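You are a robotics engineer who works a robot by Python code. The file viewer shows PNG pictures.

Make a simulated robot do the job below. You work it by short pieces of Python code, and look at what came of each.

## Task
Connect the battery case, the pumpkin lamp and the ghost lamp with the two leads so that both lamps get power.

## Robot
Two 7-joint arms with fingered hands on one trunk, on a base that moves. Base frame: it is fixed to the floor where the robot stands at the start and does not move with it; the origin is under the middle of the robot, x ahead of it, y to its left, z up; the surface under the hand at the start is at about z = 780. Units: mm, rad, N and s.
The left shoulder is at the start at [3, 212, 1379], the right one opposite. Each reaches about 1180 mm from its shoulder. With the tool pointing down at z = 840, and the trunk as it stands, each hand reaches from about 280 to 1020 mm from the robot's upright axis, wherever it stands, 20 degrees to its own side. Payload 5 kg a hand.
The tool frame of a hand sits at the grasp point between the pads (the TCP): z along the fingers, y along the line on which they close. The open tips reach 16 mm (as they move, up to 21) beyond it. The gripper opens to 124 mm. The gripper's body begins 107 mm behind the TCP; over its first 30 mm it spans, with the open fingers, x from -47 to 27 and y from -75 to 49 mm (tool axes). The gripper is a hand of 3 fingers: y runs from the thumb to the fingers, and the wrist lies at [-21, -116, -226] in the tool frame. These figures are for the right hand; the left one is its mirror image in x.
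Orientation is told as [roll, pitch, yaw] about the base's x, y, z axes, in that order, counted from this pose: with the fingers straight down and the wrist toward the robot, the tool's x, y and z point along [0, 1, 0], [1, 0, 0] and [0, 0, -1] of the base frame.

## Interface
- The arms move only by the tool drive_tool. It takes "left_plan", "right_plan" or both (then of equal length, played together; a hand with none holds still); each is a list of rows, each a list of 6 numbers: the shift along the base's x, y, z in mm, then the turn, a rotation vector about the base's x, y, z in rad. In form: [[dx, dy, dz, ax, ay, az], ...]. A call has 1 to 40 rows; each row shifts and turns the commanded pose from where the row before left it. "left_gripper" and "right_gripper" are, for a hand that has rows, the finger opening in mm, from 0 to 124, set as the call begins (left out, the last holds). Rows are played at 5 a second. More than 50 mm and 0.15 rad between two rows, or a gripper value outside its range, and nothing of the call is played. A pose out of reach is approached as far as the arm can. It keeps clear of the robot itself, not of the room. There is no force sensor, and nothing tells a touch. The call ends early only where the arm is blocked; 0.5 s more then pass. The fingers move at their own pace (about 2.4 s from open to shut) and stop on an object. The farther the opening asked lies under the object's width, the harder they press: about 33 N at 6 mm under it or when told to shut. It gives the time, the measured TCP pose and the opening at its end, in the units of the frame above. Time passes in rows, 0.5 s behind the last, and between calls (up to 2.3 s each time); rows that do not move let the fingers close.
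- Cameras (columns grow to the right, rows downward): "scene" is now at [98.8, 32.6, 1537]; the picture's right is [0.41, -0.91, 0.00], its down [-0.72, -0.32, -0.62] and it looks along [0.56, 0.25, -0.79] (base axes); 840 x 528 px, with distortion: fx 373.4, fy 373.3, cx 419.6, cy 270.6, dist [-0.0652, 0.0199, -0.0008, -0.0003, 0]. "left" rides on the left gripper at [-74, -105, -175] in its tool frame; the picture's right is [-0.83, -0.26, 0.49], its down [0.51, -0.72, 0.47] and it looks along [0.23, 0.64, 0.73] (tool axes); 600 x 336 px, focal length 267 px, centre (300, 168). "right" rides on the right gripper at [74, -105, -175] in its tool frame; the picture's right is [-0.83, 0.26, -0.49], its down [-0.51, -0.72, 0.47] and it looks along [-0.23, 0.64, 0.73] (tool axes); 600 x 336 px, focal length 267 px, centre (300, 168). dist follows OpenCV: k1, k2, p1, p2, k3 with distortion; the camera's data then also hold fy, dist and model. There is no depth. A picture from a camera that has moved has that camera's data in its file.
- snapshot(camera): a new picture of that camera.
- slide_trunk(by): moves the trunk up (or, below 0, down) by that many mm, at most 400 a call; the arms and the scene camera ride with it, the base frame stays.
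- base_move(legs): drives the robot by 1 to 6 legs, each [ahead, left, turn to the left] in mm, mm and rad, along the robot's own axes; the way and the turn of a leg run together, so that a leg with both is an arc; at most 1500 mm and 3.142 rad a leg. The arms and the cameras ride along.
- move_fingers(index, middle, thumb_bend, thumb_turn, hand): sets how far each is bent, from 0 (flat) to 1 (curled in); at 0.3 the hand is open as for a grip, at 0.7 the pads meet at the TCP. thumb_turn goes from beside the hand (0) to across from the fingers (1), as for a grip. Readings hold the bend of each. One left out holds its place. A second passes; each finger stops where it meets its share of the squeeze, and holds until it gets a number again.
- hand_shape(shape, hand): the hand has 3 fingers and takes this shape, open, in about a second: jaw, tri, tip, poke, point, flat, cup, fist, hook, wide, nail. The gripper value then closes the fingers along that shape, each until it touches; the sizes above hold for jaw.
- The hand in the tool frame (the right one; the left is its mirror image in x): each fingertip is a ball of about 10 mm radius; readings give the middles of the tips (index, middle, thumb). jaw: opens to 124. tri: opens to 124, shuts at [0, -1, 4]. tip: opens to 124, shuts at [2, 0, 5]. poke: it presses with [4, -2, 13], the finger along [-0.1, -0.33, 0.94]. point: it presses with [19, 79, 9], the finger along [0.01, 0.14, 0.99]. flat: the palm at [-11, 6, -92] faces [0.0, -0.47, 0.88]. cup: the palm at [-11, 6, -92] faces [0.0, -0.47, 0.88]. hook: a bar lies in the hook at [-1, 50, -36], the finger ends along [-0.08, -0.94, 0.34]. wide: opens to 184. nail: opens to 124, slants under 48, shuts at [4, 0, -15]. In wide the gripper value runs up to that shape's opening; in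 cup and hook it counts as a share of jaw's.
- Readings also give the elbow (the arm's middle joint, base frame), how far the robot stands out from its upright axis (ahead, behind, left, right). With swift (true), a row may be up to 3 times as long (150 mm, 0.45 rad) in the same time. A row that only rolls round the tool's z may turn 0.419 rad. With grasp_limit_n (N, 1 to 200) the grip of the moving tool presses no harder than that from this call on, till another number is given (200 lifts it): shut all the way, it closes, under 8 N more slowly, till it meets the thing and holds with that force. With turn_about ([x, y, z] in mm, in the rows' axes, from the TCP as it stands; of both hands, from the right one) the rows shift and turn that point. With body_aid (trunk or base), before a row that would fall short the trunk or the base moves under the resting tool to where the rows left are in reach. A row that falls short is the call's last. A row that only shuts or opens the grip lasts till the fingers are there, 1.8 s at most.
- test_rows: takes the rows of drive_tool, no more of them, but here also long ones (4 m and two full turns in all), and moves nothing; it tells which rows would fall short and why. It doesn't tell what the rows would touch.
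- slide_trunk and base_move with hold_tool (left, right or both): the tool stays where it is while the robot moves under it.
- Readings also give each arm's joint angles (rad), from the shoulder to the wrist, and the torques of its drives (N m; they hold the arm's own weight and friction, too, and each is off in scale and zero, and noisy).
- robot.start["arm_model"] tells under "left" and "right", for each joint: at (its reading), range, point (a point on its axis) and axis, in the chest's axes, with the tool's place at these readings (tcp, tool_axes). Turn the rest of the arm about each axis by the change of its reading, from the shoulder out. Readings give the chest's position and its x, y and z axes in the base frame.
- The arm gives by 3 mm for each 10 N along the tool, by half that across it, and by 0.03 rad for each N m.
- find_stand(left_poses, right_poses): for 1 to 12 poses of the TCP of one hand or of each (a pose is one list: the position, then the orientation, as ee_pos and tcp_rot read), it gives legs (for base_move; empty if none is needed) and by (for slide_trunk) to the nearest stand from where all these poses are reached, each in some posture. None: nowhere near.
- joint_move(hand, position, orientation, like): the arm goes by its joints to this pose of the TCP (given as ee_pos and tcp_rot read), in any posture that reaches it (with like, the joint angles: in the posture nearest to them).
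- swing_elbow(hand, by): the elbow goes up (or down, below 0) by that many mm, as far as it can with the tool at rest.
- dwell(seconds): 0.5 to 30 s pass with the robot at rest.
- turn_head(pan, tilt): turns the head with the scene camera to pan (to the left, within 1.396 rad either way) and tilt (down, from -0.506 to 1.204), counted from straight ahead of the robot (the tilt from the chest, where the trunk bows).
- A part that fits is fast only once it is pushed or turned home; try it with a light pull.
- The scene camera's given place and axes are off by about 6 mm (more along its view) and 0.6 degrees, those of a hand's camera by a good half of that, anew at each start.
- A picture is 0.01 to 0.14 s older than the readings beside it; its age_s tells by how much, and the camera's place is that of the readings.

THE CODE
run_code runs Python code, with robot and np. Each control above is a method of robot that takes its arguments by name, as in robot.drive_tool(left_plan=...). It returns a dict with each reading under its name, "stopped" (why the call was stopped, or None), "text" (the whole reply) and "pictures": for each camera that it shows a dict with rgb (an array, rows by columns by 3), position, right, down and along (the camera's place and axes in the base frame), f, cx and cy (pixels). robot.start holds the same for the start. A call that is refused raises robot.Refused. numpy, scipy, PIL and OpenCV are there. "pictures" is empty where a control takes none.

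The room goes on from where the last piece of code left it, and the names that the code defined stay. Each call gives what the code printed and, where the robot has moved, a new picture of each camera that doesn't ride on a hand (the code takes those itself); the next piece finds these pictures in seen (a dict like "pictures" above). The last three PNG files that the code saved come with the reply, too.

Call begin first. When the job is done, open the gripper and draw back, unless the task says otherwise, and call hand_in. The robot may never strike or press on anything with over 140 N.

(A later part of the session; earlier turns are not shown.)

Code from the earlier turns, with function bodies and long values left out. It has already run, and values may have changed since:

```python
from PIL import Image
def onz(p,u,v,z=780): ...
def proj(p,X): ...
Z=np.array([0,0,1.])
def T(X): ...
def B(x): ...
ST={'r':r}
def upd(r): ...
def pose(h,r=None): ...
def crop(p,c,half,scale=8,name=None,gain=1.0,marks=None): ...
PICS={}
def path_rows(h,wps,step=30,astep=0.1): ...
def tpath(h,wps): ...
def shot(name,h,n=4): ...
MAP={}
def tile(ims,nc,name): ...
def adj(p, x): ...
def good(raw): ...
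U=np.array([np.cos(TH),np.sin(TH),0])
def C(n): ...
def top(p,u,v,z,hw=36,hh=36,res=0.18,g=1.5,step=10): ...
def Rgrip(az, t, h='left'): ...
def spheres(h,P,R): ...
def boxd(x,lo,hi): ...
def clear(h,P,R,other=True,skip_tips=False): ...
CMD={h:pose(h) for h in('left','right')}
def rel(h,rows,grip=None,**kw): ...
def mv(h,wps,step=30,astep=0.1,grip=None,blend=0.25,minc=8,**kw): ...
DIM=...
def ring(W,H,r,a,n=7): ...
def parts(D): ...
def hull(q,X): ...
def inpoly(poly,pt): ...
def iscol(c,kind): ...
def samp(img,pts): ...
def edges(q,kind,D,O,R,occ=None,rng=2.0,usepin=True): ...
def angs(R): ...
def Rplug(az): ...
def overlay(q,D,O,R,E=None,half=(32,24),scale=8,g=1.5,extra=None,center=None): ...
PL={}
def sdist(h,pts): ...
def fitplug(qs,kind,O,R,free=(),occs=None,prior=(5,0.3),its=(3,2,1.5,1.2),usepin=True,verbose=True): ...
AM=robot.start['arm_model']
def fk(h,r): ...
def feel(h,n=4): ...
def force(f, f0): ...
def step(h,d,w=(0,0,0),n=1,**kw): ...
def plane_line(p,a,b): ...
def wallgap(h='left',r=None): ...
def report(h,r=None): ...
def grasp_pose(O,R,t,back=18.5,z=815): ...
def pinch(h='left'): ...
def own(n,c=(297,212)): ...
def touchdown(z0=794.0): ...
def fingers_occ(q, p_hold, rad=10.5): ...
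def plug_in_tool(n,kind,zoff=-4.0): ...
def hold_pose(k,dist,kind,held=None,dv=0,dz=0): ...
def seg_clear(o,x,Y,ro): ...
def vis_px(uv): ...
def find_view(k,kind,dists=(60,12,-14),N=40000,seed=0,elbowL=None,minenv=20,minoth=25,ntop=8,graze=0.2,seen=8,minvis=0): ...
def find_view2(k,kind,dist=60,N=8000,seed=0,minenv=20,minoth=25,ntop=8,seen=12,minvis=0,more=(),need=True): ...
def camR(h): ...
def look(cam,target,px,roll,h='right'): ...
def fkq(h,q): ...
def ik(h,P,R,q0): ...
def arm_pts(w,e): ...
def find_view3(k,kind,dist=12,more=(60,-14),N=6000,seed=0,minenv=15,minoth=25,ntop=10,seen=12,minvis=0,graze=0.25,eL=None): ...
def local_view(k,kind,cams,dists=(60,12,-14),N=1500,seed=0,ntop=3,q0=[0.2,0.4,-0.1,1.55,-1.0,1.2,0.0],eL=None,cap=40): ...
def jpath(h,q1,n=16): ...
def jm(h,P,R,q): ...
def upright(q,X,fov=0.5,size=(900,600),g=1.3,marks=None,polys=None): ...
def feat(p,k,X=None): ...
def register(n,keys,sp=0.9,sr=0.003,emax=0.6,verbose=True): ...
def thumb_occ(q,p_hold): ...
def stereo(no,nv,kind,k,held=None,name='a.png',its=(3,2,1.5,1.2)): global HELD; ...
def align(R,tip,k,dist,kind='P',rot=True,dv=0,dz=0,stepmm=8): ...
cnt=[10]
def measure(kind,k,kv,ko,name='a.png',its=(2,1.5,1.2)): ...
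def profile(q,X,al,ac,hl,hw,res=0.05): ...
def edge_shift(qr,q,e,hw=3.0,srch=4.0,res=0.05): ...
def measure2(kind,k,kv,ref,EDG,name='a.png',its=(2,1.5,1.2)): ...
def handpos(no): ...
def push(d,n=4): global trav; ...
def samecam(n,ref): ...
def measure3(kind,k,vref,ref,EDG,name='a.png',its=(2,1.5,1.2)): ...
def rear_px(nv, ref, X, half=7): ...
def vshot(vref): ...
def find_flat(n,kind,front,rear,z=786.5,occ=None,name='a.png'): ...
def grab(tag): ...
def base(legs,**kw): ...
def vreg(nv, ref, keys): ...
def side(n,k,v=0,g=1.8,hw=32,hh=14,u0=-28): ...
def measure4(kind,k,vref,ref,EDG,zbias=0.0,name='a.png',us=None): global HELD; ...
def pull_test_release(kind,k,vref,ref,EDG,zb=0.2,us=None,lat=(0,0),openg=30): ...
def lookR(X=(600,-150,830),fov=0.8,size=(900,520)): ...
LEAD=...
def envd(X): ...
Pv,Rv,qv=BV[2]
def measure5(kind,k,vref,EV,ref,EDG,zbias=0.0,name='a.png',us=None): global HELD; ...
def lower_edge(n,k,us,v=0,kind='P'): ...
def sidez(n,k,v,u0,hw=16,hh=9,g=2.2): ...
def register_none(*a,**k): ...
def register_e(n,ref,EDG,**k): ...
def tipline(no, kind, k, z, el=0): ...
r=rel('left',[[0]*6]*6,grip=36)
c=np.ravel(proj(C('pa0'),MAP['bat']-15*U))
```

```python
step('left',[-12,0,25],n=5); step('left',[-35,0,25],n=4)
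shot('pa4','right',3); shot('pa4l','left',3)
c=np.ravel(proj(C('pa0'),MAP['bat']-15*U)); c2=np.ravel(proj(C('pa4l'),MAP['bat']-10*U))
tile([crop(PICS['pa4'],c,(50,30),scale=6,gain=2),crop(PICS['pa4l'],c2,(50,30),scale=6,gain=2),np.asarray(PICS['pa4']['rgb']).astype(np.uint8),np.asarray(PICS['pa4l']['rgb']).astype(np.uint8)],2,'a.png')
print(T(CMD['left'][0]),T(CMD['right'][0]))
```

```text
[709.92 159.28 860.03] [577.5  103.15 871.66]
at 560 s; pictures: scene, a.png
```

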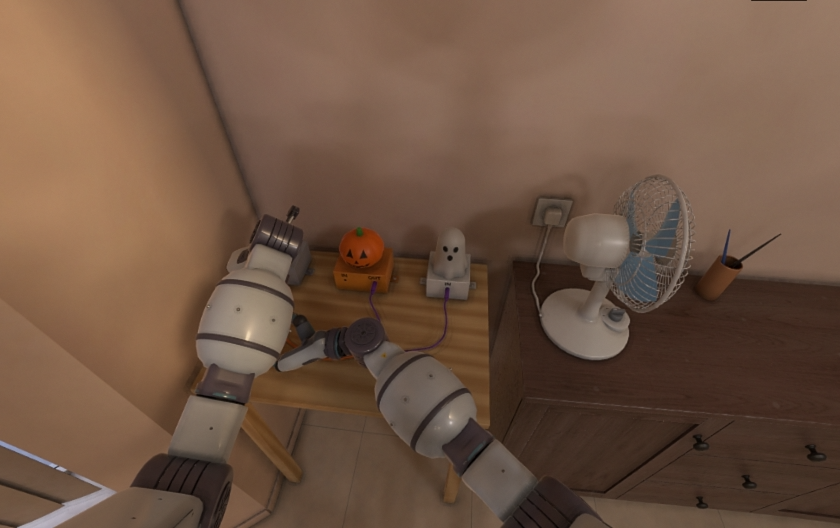

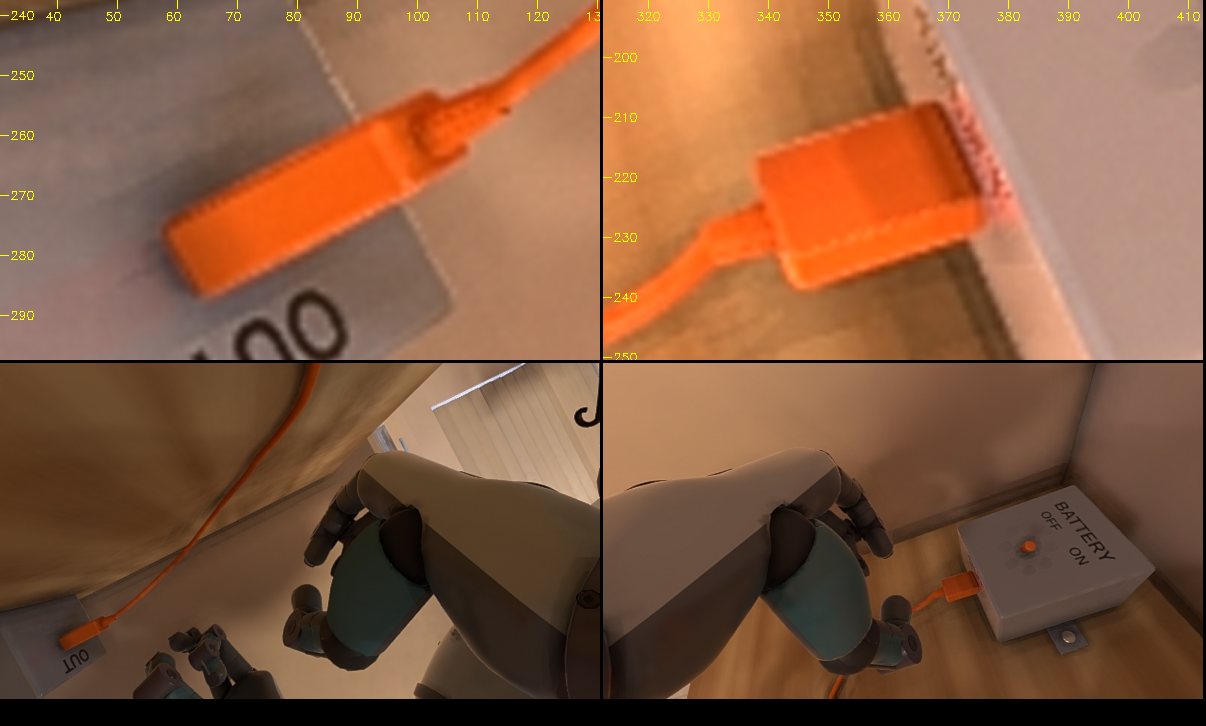

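```python
mv('right',[(Pv+B([-10,-20,25]),Rv),(Pv+B([-50,-170,35]),Rv),(B([450,-380,960]),Rv),(B([400,-520,976]),Rv)],minc=5)
```

```text
right cmd [ 400. -520.  976.] meas-cmd [ 1.47 -1.62 -1.5 ] [-3.45 -0.82 -0.94] elbow [ -39. -919. 1128.] gap 19.5 q [-0.304, 1.007, -0.066, 1.995, -0.771, 1.148, -0.728]
   forearm {'fancage': 148, 'cab': 195}
   clear {'lead': 22, 'table': 23, 'other': 49}
at 565 s; pictures: scene
```

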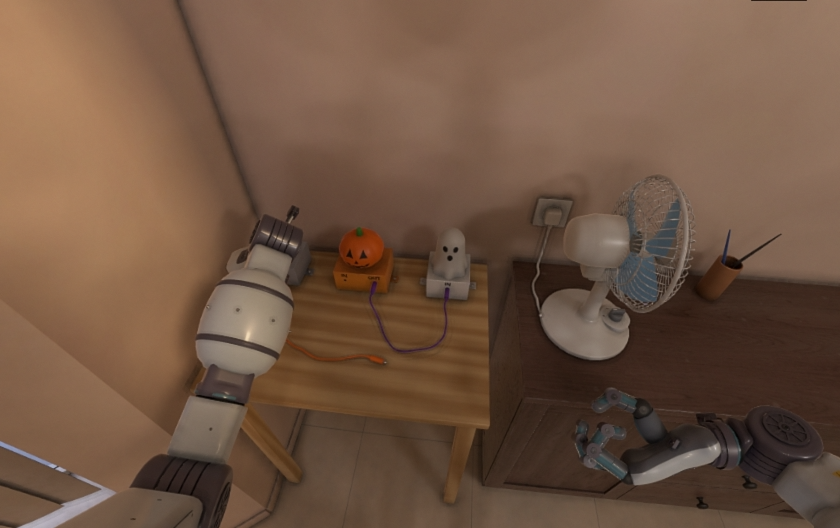

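```python
shot('s9','scene',3)
q=C('s9')
crop(PICS['s9'],(340,345),(70,40),scale=7,name='a.png',gain=1.4)
print(T(onz(q,384,362,786.5)),T(onz(q,370,358,786.5)))
print(ST['r']['left_joint angles'] if 'left_joint angles' in ST['r'] else ST['r'].keys())
print(T(CMD['left'][1][:,0]),T(CMD['left'][1][:,2]))
```

```text
[ 559.11 -156.99  786.5 ] [ 565.54 -122.85  786.5 ]
[0.478, 0.29, -0.065, 1.559, -0.349, -1.677, 1.599]
[-0.97 -0.04 -0.26] [ 0.26  0.   -0.97]
at 565 s; pictures: a.png
```

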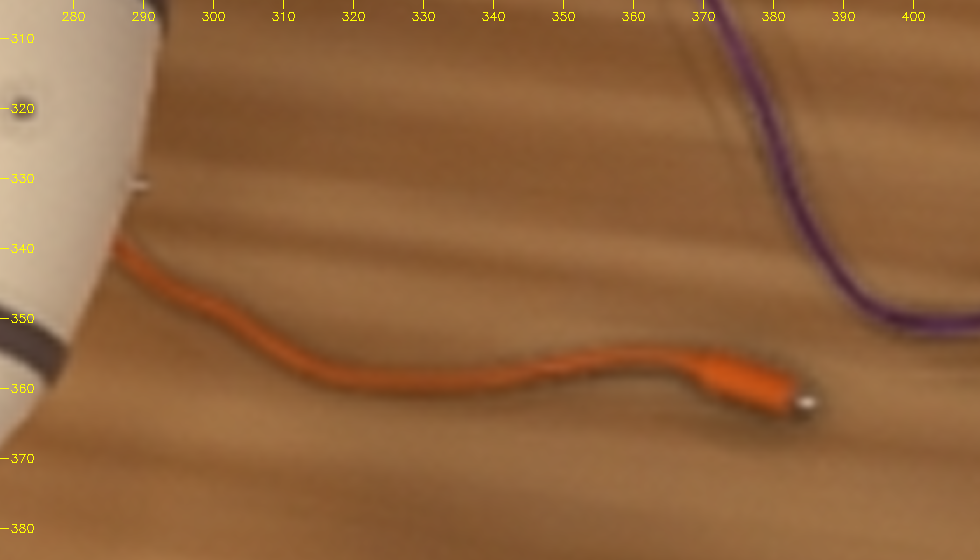

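```python
Of=onz(q,382.3,361.5,786.5); Or=onz(q,370,357.3,786.5); d=T(Of-Or); az=np.arctan2(d[1],d[0]); print(T(Of),az)
print(np.array(AM['left']['range']))
Pg,Rg=grasp_pose(Of,Rplug(az),0.36,z=865)
print(T(Pg))
P0,R0=CMD['left']
w1=(B([640,100,900]),Rgrip(-0.3,0.3))
wps=[w1,(B([590,-20,890]),Rgrip(-1.0,0.36)),(Pg,Rg),(Pg-75*Z,Rg)]
print(robot.test_rows(left_plan=path_rows('left',wps,45,0.14)[:40])['text'])
qq=ST['r']['left_joint angles']
for P,R in wps:
    qq,pt=ik('left',P,R,qq); print(qq, None if qq is None else T(pt[3]), clear('left',P,R))
    if qq is None: break
```

```text
[ 559.92 -152.87  786.5 ] -1.8108807093263102
[[-1.15  2.97]
 [-0.4   2.57]
 [-2.57  2.57]
 [ 0.03  2.51]
 [-2.86  2.86]
 [-2.01  2.01]
 [-3.    3.  ]]
[ 564.55 -136.87  849.55]
every row is in reach
left fingertips at the last pose, as now bent (base frame): [[563.0, 64.0, 792.0], [588.0, 95.0, 831.0], [579.0, 118.0, 788.0]]
[ 0.28  0.36 -0.07  1.93 -0.2  -1.64  1.39] [117.67  77.58 940.11] {'lwall': 104, 'table': 124, 'bat': 125}
[ 0.1   0.49 -0.13  2.11  0.2  -1.31  1.03] [ 39.49 131.98 953.14] {'table': 114, 'pump': 149, 'lead': 151}
[ 0.26  0.68 -0.43  1.97  0.78 -1.05  0.43] [  95.11  200.34 1004.13] {'lead': 63, 'table': 74, 'pump': 135}
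[ 0.22  0.64 -0.46  1.84  0.76 -0.92  0.35] [ 82.76 183.11 989.04] {'table': -1, 'lead': 2, 'pbox': 135}
at 565 s; pictures: scene
```

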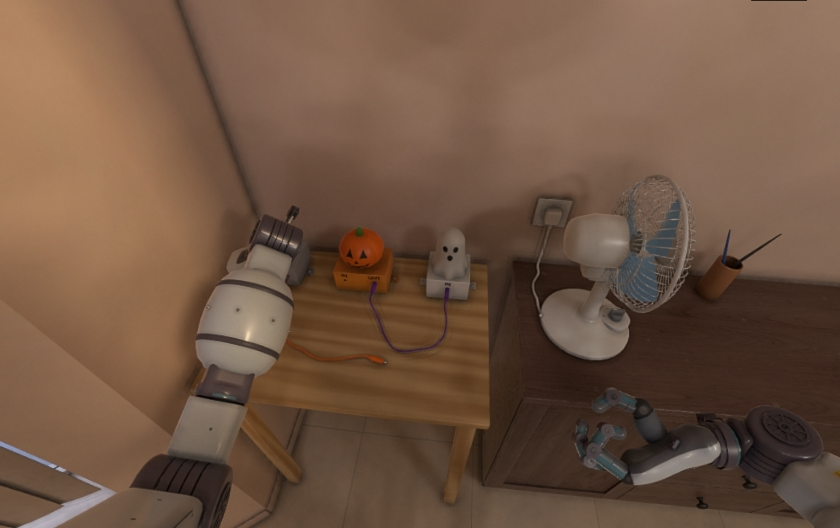

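```python
mv('left',wps[:3],grip=22)
shot('hb','left',3)
q=C('hb'); print(proj(q,Of),proj(q,Or))
c=(proj(q,Of)+proj(q,Or))/2
tile([crop(PICS['hb'],c,(40,30),scale=8,gain=1.4),np.asarray(PICS['hb']['rgb']).astype(np.uint8)],2,'a.png')
```

```text
left cmd [ 564.55 -136.87  849.55] meas-cmd [ 0.24 -1.33 -0.95] [ -27.59  477.26 1951.77] elbow [  93.  198. 1003.] gap 22.5 q [0.251, 0.67, -0.419, 1.967, 0.773, -1.047, 0.421]
   forearm {'lwall': 185, 'table': 220}
   clear {'lwall': 55, 'bat': 61, 'lead': 63}
[320.67 245.52] [290.23 255.79]
at 570 s; pictures: scene, a.png
```

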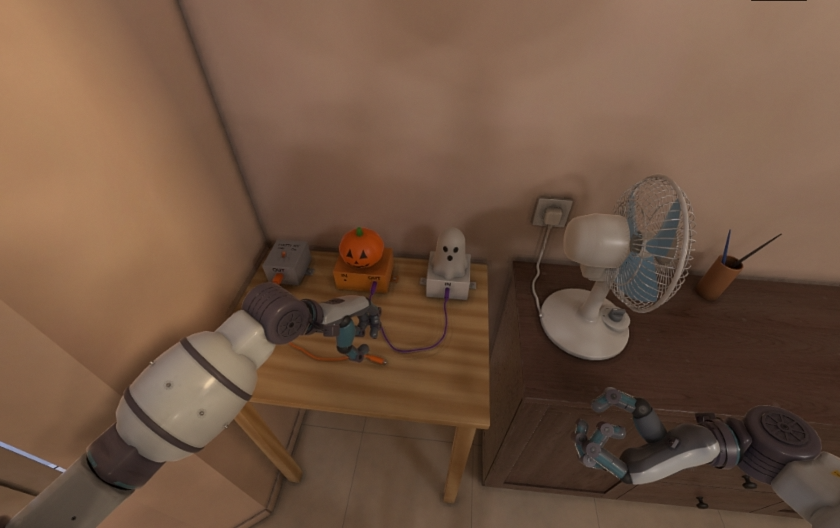

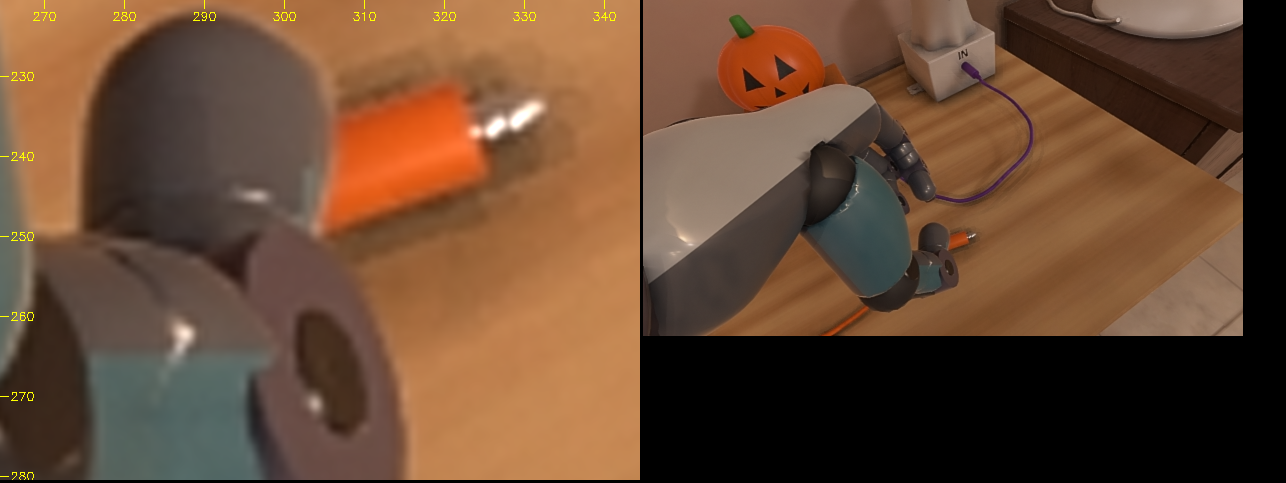

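```python
print(ST['r']['left_tcp_rot'],ST['r']['left_ee_pos'])
print(T(pose('left')[1].T)); print(T(CMD['left'][1].T)); print(T(Rg.T))
print(T(fk('left',ST['r'])[0]) if 1 else '')
```

```text
[-0.358, 0.016, 0.146] [575.2, 85.1, 848.6]
[[-0.97 -0.25 -0.09]
 [-0.21  0.92 -0.32]
 [ 0.16 -0.29 -0.94]]
[[-0.28  0.89 -0.35]
 [ 0.96  0.24 -0.14]
 [-0.04 -0.38 -0.92]]
[[ 0.22  0.91 -0.35]
 [ 0.97 -0.24 -0.02]
 [-0.1  -0.34 -0.94]]
[ 563.56 -136.98  849.4 ]
at 570 s; pictures: none, as the robot has not moved
```

```python
R0=np.array([[0,1,0],[1,0,0],[0,0,-1]],float).T
CMD['left']=(Pg.copy(),Rg.copy())
report('left')
import types,dis
used={}
def gl(co):
    s={i.argval for i in dis.get_instructions(co) if i.opname=='LOAD_GLOBAL'}
    for k in co.co_consts:
        if isinstance(k,types.CodeType): s|=gl(k)
    return s
for n_,f_ in list(globals().items()):
    if isinstance(f_,types.FunctionType) and f_.__globals__ is globals():
        for g_ in gl(f_.__code__):
            if g_ in globals() and not callable(globals()[g_]) and not isinstance(globals()[g_],types.ModuleType): used.setdefault(g_,[]).append(n_)
print({k:v[:3] for k,v in used.items()})
```

```text
left cmd [ 564.55 -136.87  849.55] meas-cmd [ 0.24 -1.33 -0.95] [ 0.99 -4.36 -0.81] elbow [  93.  198. 1003.] gap 22.5 q [0.251, 0.67, -0.419, 1.967, 0.773, -1.047, 0.421]
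   forearm {'lwall': 132, 'table': 199}
{'RT': ['T', 'B'], 'robot': ['snap', 'drive', 'test'], 'ST': ['upd', 'pose', 'shot'], 'R0': ['pose', 'rpy', 'Rh'], 'CAM': ['vcam', 'find_view', 'find_view2'], 'PICS': ['shot', 'detect', 'bundle'], 'U': ['Rh', 'feat', 'top'], 'V': ['Rh', 'feat', 'top'], 'TH': ['Rh', 'Rplug'], 'MAP': ['feat', 'bundle', 'hold_pose'], 'FE': ['feat', 'detect', 'good'], 'GRAZE': ['feat'], 'Z': ['feat', 'Rgrip', 'plug_in_tool'], 'OBS': ['bundle'], 'PX': ['bundle', 'C', 'register'], 'SIG': ['bundle', 'register'], 'HE': ['bundle', 'C', 'register'], 'SPH': ['spheres'], 'LEAD': ['envd'], 'CMD': ['rel', 'mv', '_rep'], 'DIM': ['fitplug', 'hold_pose', 'measure4'], 'AM': ['fk', 'fkq', 'ik'], 'TSD': ['force'], 'PINC': ['pinch', 'plug_in_tool'], 'HELD': ['hold_pose', 'stereo', 'measure4'], 'cnt': ['measure', 'measure2', 'measure3'], 'trav': ['push'], 'f0': ['push'], 'VERB': ['measure5']}
at 570 s; pictures: none, as the robot has not moved
```

```python
mv('left',[(Pg+B([4,28,0]),Rg)])
shot('hb','left',4)
q_=C('hb'); c_=(proj(q_,Of)+proj(q_,Or))/2; print(proj(q_,Of),proj(q_,Or))
crop(PICS['hb'],c_,(50,36),scale=9,gain=1.4,name='a.png')
```

```text
left cmd [ 568.55 -108.87  849.55] meas-cmd [-0.99 -0.55 -0.65] [-1.92 -3.65  1.24] elbow [  88.  211. 1015.] gap 22.5 q [0.246, 0.707, -0.394, 1.944, 0.834, -1.023, 0.38]
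   forearm {'lwall': 111, 'table': 203}
   clear {'lead': 63, 'table': 74, 'pump': 128}
[345.65 234.65] [315.51 244.74]
at 571 s; pictures: scene, a.png
```

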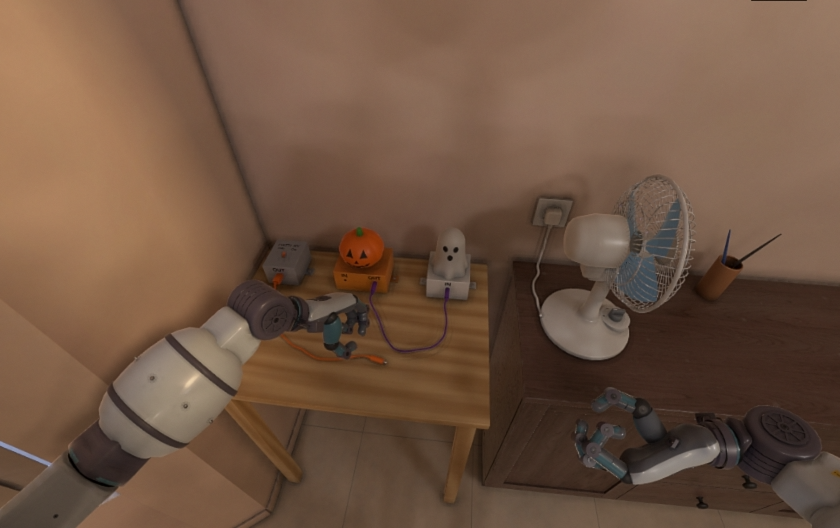

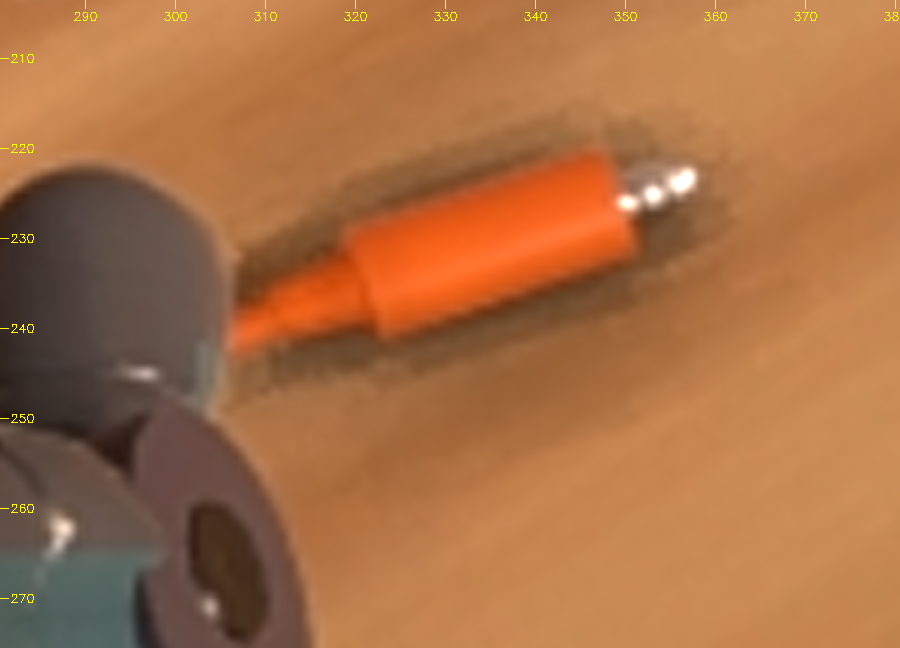

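```python
PL['B']=find_flat('hb','B',(349.5,226),(321,235.3))
print(T(PL['B'][0]),np.degrees(angs(PL['B'][1])),DIM['B'])
Pg,Rg=grasp_pose(*PL['B'],0.35)
for dz in (0,-10,-20,-25):
    X_,r_=spheres('left',Pg+dz*Z,Rg); dd=envd(X_)['lead']-r_; i_=dd.argmin(); print(dz,clear('left',Pg+dz*Z,Rg),i_,T(X_[i_]).round(),r_[i_])
print(LEAD.round()[::3])
shot('s10','scene',3)
print([T(onz(C('s10'),*p,783)).round() for p in [(378,320),(383,338),(390,347),(400,351)]])
```

```text
B front [ 565.9  -160.93  786.5 ] tip [ 563.7  -169.87  786.5 ] az,el,roll(deg) [-103.85   -0.      0.  ] n [65] rms 0.21 sd [0.23 0.15 0.05] [0.06 0.11 0.5 ] {}
[ 565.9  -160.93  786.5 ] [-103.85   -0.      0.  ] {'L': 29.2, 'W': 12.4, 'H': 12.4, 'rc': 6.2, 'Lp': 9.2, 'pw': 5.5, 'ph': 5.5, 'pr': 2.75, 'nose': 2, 'ns': 0.8}
0 {'lead': 13, 'table': 24, 'pump': 130} 0 [ 587. -149.  814.] 10.0
-10 {'lead': 6, 'table': 14, 'pbox': 130} 0 [ 587. -149.  804.] 10.0
-20 {'lead': 1, 'table': 4, 'pbox': 129} 1 [ 609. -150.  804.] 12.0
-25 {'lead': -2, 'table': -1, 'pbox': 129} 1 [ 609. -150.  799.] 12.0
[[ 735. -104.  820.]
 [ 660. -124.  796.]
 [ 585. -200.  790.]
 [ 690. -292.  818.]
 [ 755. -294.  820.]]
[array([ 678., -120.,  783.]), array([ 626., -142.,  783.]), array([ 603., -163.,  783.]), array([ 594., -189.,  783.])]
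at 571 s; pictures: a.png
```

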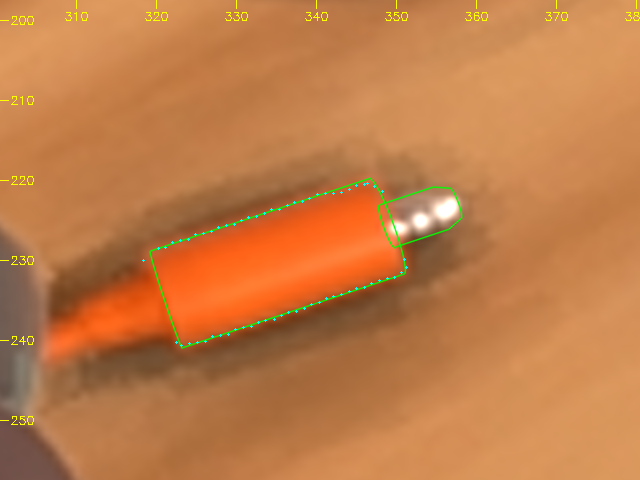

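```python
mv('left',[(Pg+25*Z,Rg),(Pg-6*Z,Rg)],grip=20,minc=5)
shot('hb2','left',4)
q_=C('hb2'); po_=PICS['hb2']; oc=fingers_occ(q_,po_)[1:]
O_,R_,D_,E_=fitplug([q_],'B',*PL['B'],prior=(np.array([5,5,0.05]),np.array([0.002,0.002,0.3])),occs=[oc])
print('pinch rel plug',R_.T@(pinch()-O_))
tile([overlay(q_,D_,O_,R_,E_[0],half=(40,30),scale=8,extra=oc),crop(PICS['hb2'],(300,190),(80,60),scale=4,gain=1.5)],2,'a.png')
```

```text
left cmd [ 570.6  -144.79  793.53] meas-cmd [-0.5   0.76 -1.63] [-1.21 -0.73  2.96] elbow [ 90. 179. 986.] gap 18.3 q [0.244, 0.625, -0.459, 1.861, 0.74, -0.967, 0.368]
   forearm {'lwall': 144, 'table': 157}
   clear {'lead': 9, 'table': 18, 'pump': 127}
B front [ 565.46 -160.66  786.5 ] tip [ 563.02 -169.53  786.5 ] az,el,roll(deg) [-105.33   -0.01    0.  ] n [45] rms 0.21 sd [0.17 0.12 0.05] [0.06 0.11 0.88] {}
pinch rel plug [-18.5   -0.15  22.09]
at 572 s; pictures: scene, a.png
```

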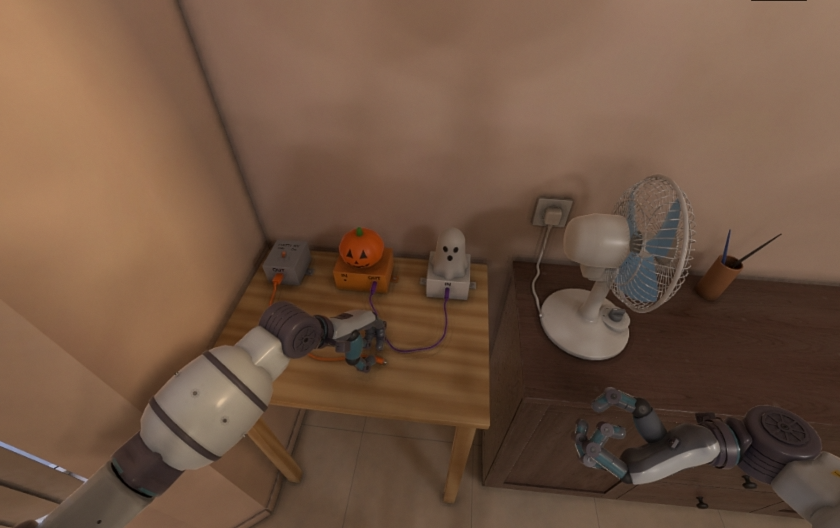

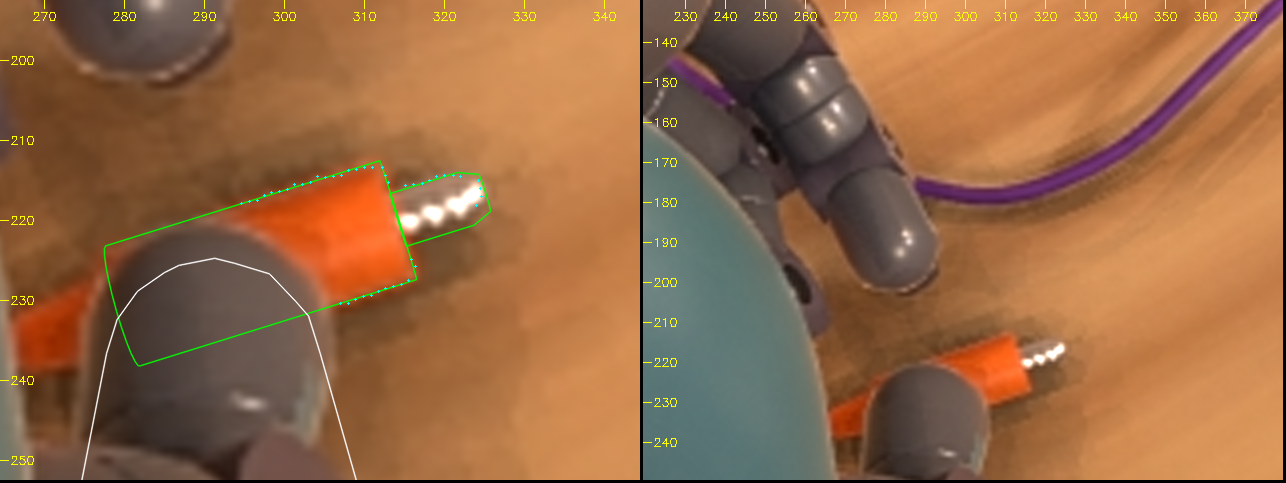

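```python
dd=T(R_[:,1])*1.0
step('left',[dd[0],dd[1],-5])
grab('gb')
```

```text
pinch z 793.0 F [-0.35 -0.1   0.17] [ -4.6  19.5 -14.2  -2.7 -19.8 -16. ]
pinch z 792.0 F [-0.68  0.01  0.76] [ -4.6  19.5 -14.2  -2.7 -19.8 -16. ]
pinch z 791.0 F [-0.47 -0.09  0.56] [ -4.6  19.5 -14.2  -2.7 -19.8 -16. ]
pinch z 790.0 F [-0.22 -0.03 -0.63] [ -4.6   19.5  -14.2   -2.3  -21.   -16.98]
pinch z 789.0 F [ 0.07  0.43 -3.29] [ -4.6   19.5  -14.2   -3.08 -20.55 -16.5 ]
gap 5.433333333333334 [ -5.4  11.6 -14.2  -3.1 -15.9 -17. ] [-0.51 -0.63 -1.8 ]
gap 3.9 [ -5.4  11.6 -14.2  -2.5 -14.4 -15.6] [ 0.02 -0.11  0.11]
gap 3.7000000000000006 [ -5.9  10.8 -13.5  -3.4 -14.7 -16.4] [-0.19  0.05  0.59]
at 599 s; pictures: scene, a.png
```

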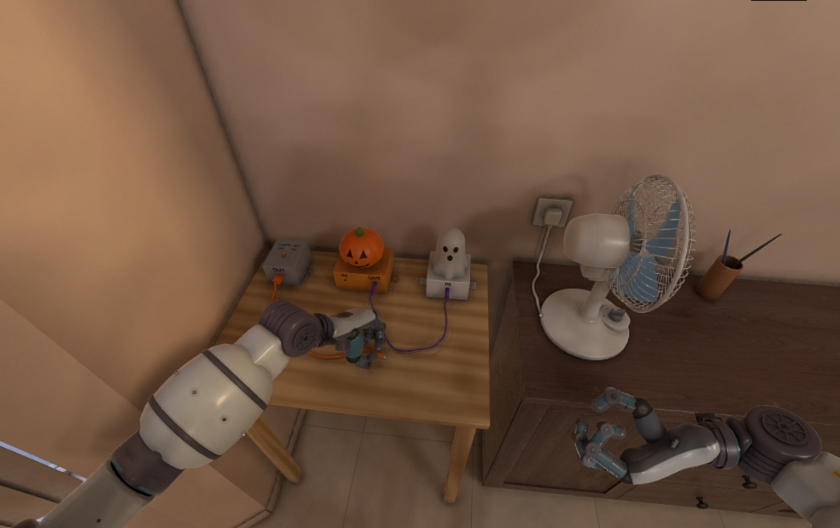

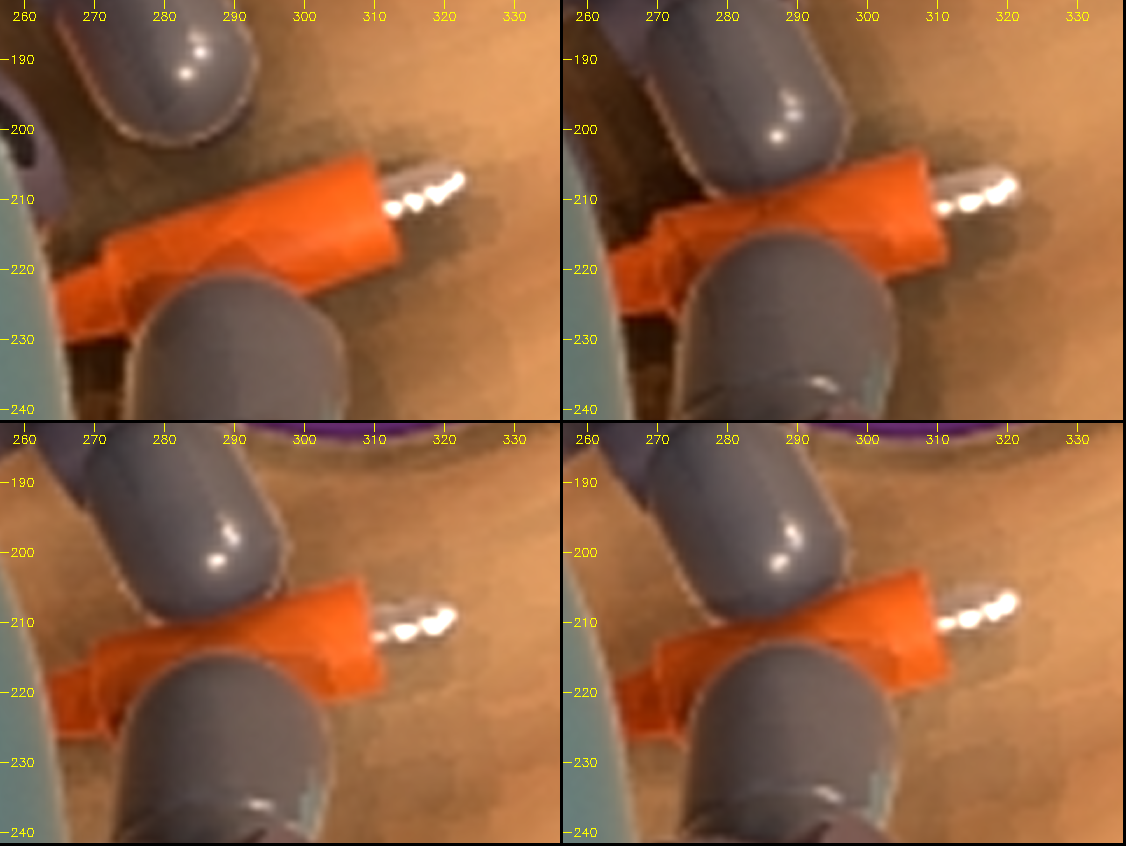

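```python
Ot,Rt_,im=plug_in_tool('gbd','B'); HELD=(Ot,Rt_); Image.fromarray(im).save('a.png')
print(Ot,Rt_)
for d_ in (60,12,0,-10,-14):
    P_,R_=hold_pose('pin',d_,'B'); print(d_,T(P_),T(R_[:,2]),clear('left',P_,R_))
Ps,Rs=hold_pose('pin',60,'B')
wps=[(CMD['left'][0]+15*Z,None),(B([590,-90,825]),Rgrip(-1.2,0.35)),(B([630,-40,822]),Rgrip(-0.6,0.35)),(Ps,Rs)]
print(tpath('left',[(p,r if r is not None else CMD['left'][1]) for p,r in wps]))
```

```text
B front [ 566.53 -158.84  806.87] tip [ 563.98 -167.68  806.89] az,el,roll(deg) [-106.08    0.11    0.  ] n [66] rms 0.28 sd [0.15 0.24 0.34] [0.06 0.6  0.64] {}
[-18.09  -1.67  -5.45] [[-0.94 -0.05 -0.34]
 [-0.04  1.   -0.02]
 [ 0.34 -0.   -0.94]]
60 [690.11 -22.65 808.98] [ 0.34 -0.   -0.94] {'table': 33, 'lead': 36, 'pbox': 75}
12 [738.11 -22.65 808.98] [ 0.34 -0.   -0.94] {'lead': 24, 'pbox': 27, 'table': 33}
0 [750.11 -22.65 808.98] [ 0.34 -0.   -0.94] {'pbox': 15, 'pump': 22, 'lead': 25}
-10 [760.11 -22.65 808.98] [ 0.34 -0.   -0.94] {'pbox': 5, 'pump': 12, 'lead': 24}
-14 [764.11 -22.65 808.98] [ 0.34 -0.   -0.94] {'pbox': 1, 'pump': 8, 'lead': 24}
every row is in reach
at 599 s; pictures: scene, a.png
```

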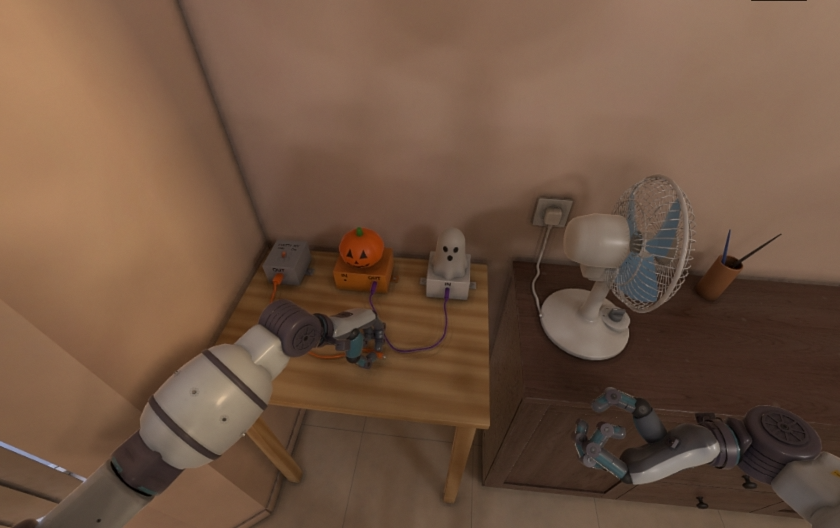

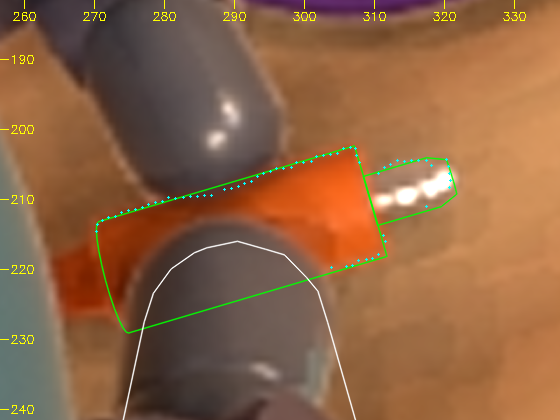

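```python
mv('left',wps,step=15,astep=0.08)
shot('c1','left',3)
tile([crop(PICS['c1'],(297,212),(40,30),scale=7,gain=1.6),np.asarray(PICS['c1']['rgb']).astype(np.uint8)],2,'a.png')
```

```text
left cmd [690.11 -22.65 808.98] meas-cmd [ 2.7  -0.12  0.32] [1.79 4.15 2.51] elbow [185. -15. 940.] gap 2.7 q [0.412, 0.173, -0.316, 1.607, -0.454, -1.719, 1.894]
   forearm {'table': 132, 'pump': 147}
   clear {'lead': 12, 'table': 23, 'pbox': 75}
at 605 s; pictures: scene, a.png
```

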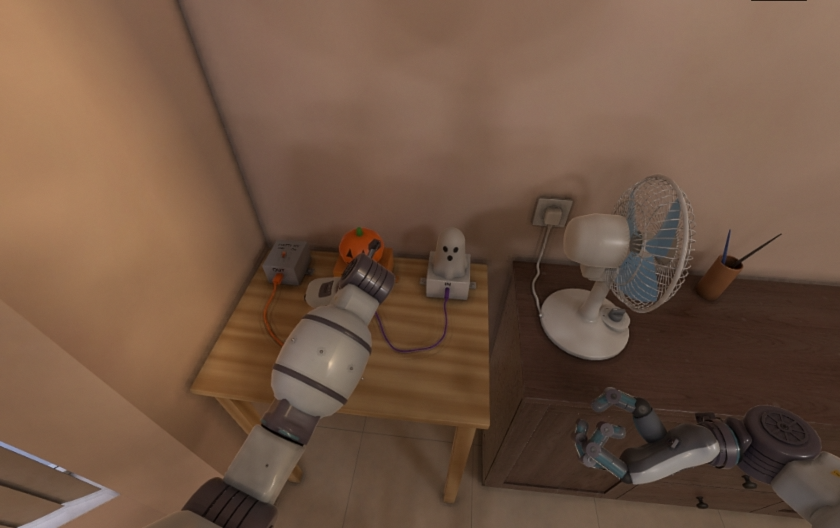

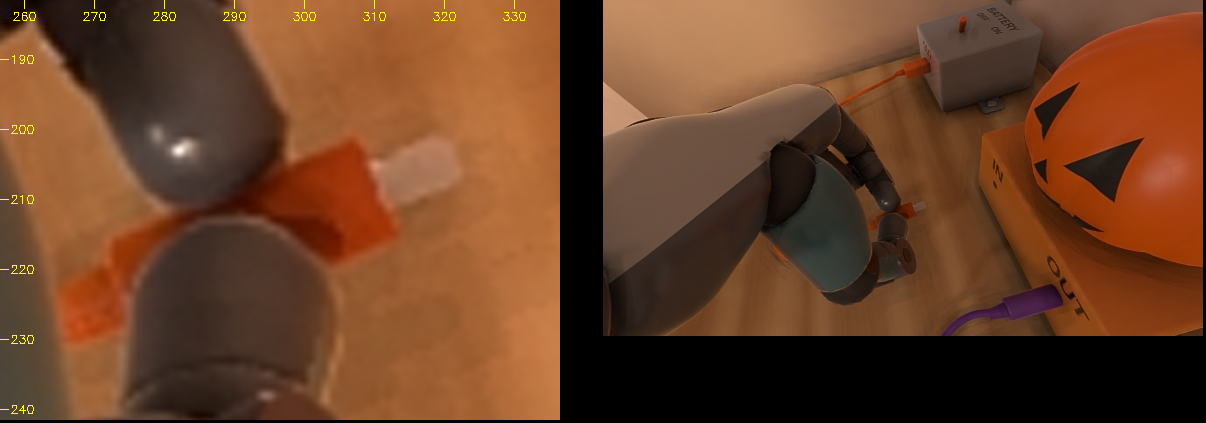

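```python
for i in range(2):
    f=feel('left',3); print(f['gap'],f['tips'][[0,2]].ravel())
shot('c2','left',4)
Ot,Rt_,im=plug_in_tool('c2','B'); print(Ot,Rt_)
tile([im,crop(PICS['c1'],(297,212),(40,30),scale=7,gain=1.6)],2,'a.png')
print([ (k,PICS[k].keys()) for k in ['c2']])
```

```text
2.7000000000000006 [ -5.9  10.8 -13.5  -3.9 -14.6 -15.9]
2.6 [ -5.9  10.8 -13.5  -3.9 -14.6 -15.9]
B front [709.52 -22.17 820.9 ] tip [718.65 -21.06 820.93] az,el,roll(deg) [ 6.89  0.14 -0.  ] n [75] rms 0.31 sd [0.15 0.27 0.43] [0.06 0.62 0.52] {}
[-18.67  -0.21  -5.3 ] [[-0.94  0.07 -0.34]
 [ 0.08  1.   -0.02]
 [ 0.33 -0.04 -0.94]]
[('c2', dict_keys(['position', 'right', 'down', 'along', 'f', 'cx', 'cy', 'age_s', 'rgb', 'cam', 'P', 'R', 'rd']))]
at 608 s; pictures: scene, a.png
```

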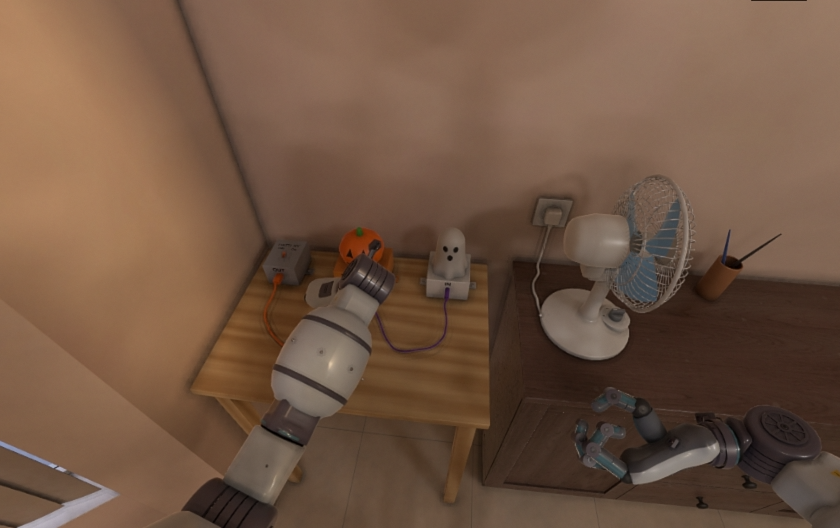

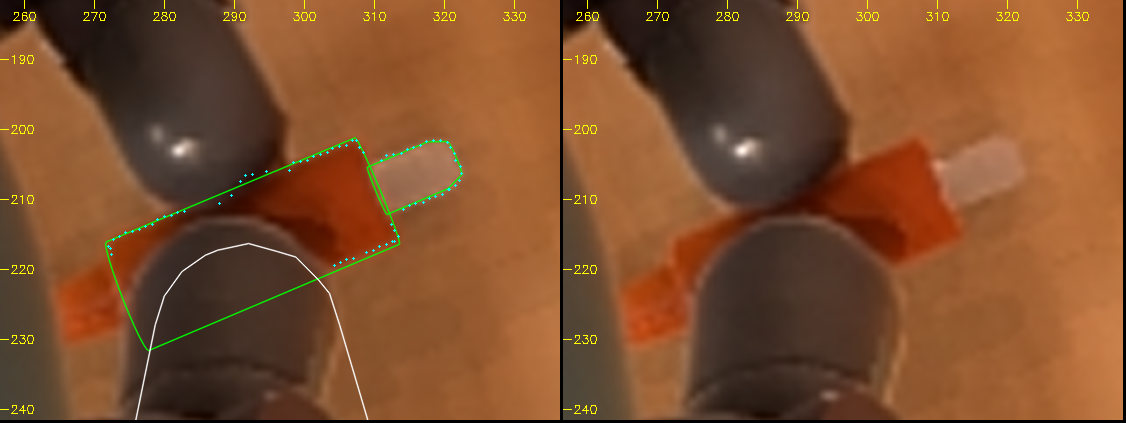

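```python
HELD=(Ot,Rt_)
BV=local_view('pin','B',[[620,-320,862],[640,-330,870],[590,-300,835],[570,-260,832],[600,-280,850]],ntop=2,N=2000,cap=45)
```

```text
0 [ 620. -320.  862.] P [ 567. -111.  882.] z [0.37 0.92 0.09] x [ 0.53 -0.13 -0.84] env 41 oth 39 s 1.16 [ 67. 279.] arm 90 [ 0.4   0.21 -0.57  1.54 -1.56  1.21 -0.32]
1 [ 620. -320.  862.] P [ 597. -105.  874.] z [0.5  0.87 0.03] x [ 0.47 -0.24 -0.85] env 39 oth 41 s 1.02 [131. 268.] arm 91 [ 0.41  0.2  -0.6   1.54 -1.64  1.07 -0.19]
2 [ 640. -330.  870.] P [ 588. -120.  884.] z [0.37 0.92 0.11] x [ 0.59 -0.15 -0.79] env 38 oth 44 s 1.06 [ 98. 249.] arm 89 [ 0.42  0.21 -0.56  1.52 -1.58  1.2  -0.38]
3 [ 640. -330.  870.] P [ 583. -121.  885.] z [0.35 0.93 0.08] x [ 0.56 -0.14 -0.82] env 43 oth 44 s 1.09 [ 88. 262.] arm 90 [ 0.43  0.22 -0.57  1.52 -1.56  1.23 -0.34]
4 [ 590. -300.  835.] P [579. -87. 875.] z [0.54 0.83 0.15] x [ 0.47 -0.15 -0.87] env 29 oth 40 s 1.09 [102. 270.] arm 67 [ 0.31  0.14 -0.55  1.55 -1.59  1.02 -0.3 ]
5 [ 590. -300.  835.] P [593. -87. 877.] z [0.6  0.8  0.09] x [ 0.37 -0.17 -0.92] env 29 oth 36 s 1.05 [127. 272.] arm 71 [ 0.34  0.15 -0.56  1.54 -1.58  0.98 -0.18]
6 [ 570. -260.  832.] P [ 767. -170.  839.] z [ 0.68  0.51 -0.53] x [-0.68  0.7  -0.2 ] env 24 oth 36 s 0.94 [185. 150.] arm 34 [ 0.41  0.07 -0.43  1.26 -1.05  0.4   1.03]
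7 [ 570. -260.  832.] P [ 773. -210.  888.] z [ 0.87  0.37 -0.34] x [-0.47  0.82 -0.31] env 19 oth 31 s 1.19 [ 92. 139.] arm 30 [ 0.3  -0.08 -0.21  1.35 -0.92  0.47  0.6 ]
8 [ 600. -280.  850.] P [ 779. -172.  907.] z [ 0.67  0.68 -0.3 ] x [-0.74  0.65 -0.18] env 29 oth 29 s 1.21 [113. 226.] arm 41 [ 0.46  0.02 -0.32  1.17 -0.84  0.72  0.85]
9 [ 600. -280.  850.] P [ 791. -194.  906.] z [ 0.79  0.51 -0.34] x [-0.61  0.72 -0.34] env 20 oth 28 s 1.22 [ 91. 162.] arm 50 [ 0.41  0.01 -0.29  1.28 -0.95  0.56  0.75]
at 608 s; pictures: none, as the robot has not moved
```

```python
Pv,Rv=BV[3][0],BV[3][1]
mv('right',[(B([470,-380,945]),Rv),(Pv+B([-40,-110,10]),Rv),(Pv,Rv)],minc=15)
upd(robot.dwell(seconds=1))
shot('v51','right',6); shot('o51','left',6)
register('v51',['pin','pI','pO']); register('o51',['pin','pI','pO'])
tile([np.asarray(PICS['v51']['rgb']).astype(np.uint8),upright(C('v51'),MAP['pin']-35*U,0.25,(600,336),g=2.0)],2,'a.png')
```

```text
right cmd [ 582.97 -121.31  885.24] meas-cmd [-0.88  0.9  -0.64] [ 0.67  3.73 -0.98] elbow [ 235. -643.  968.] gap 19.5 q [0.531, 0.34, -0.777, 1.518, -1.381, 1.063, -0.356]
   forearm {'cab': 93, 'table': 106}
   clear {'fancage': 27, 'other': 39, 'table': 43}
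v51 shift [ 0.21 -0.59  0.22] [1.85 1.08 1.22] {'pin': ([-0.02, -0.08], 34, 0.0), 'pI': ([0.05, 0.11], 95, 0.0)}
o51 shift [0.71 0.97 1.08] [-4.65 -0.59 -0.88] {'pin': ([-0.03, 0.11], 31, 0.0), 'pI': ([0.02, 0.01], 89, 0.0), 'pO': ([0.04, -0.12], 121, 0.3)}
at 612 s; pictures: scene, a.png
```

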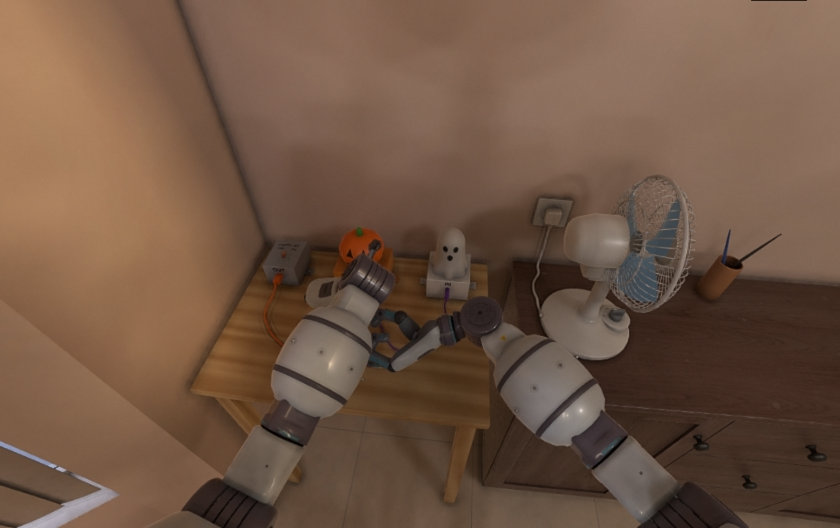

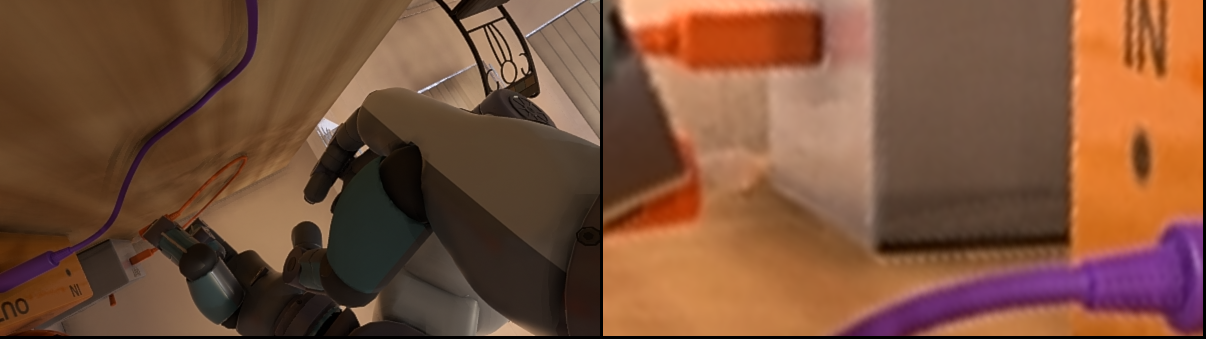

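```python
O,R,tip=stereo('o51','v51','B','pin',name='b.png')
Image.fromarray(upright(C('v51'),MAP['pin']-75*U,0.2,(1000,640),g=2.4)).save('a.png')
```

```text
B front [709.51 -24.59 821.05] tip [718.65 -24.   821.94] az,el,roll(deg) [3.7  5.54 0.15] n [75, 27] rms 0.28 sd [0.13 0.15 0.17] [0.06 0.8  0.62] {}
tip - hole [-55.85  -0.52   1.62]  front - hole [-64.98  -1.12   0.74]
at 612 s; pictures: b.png, a.png
```

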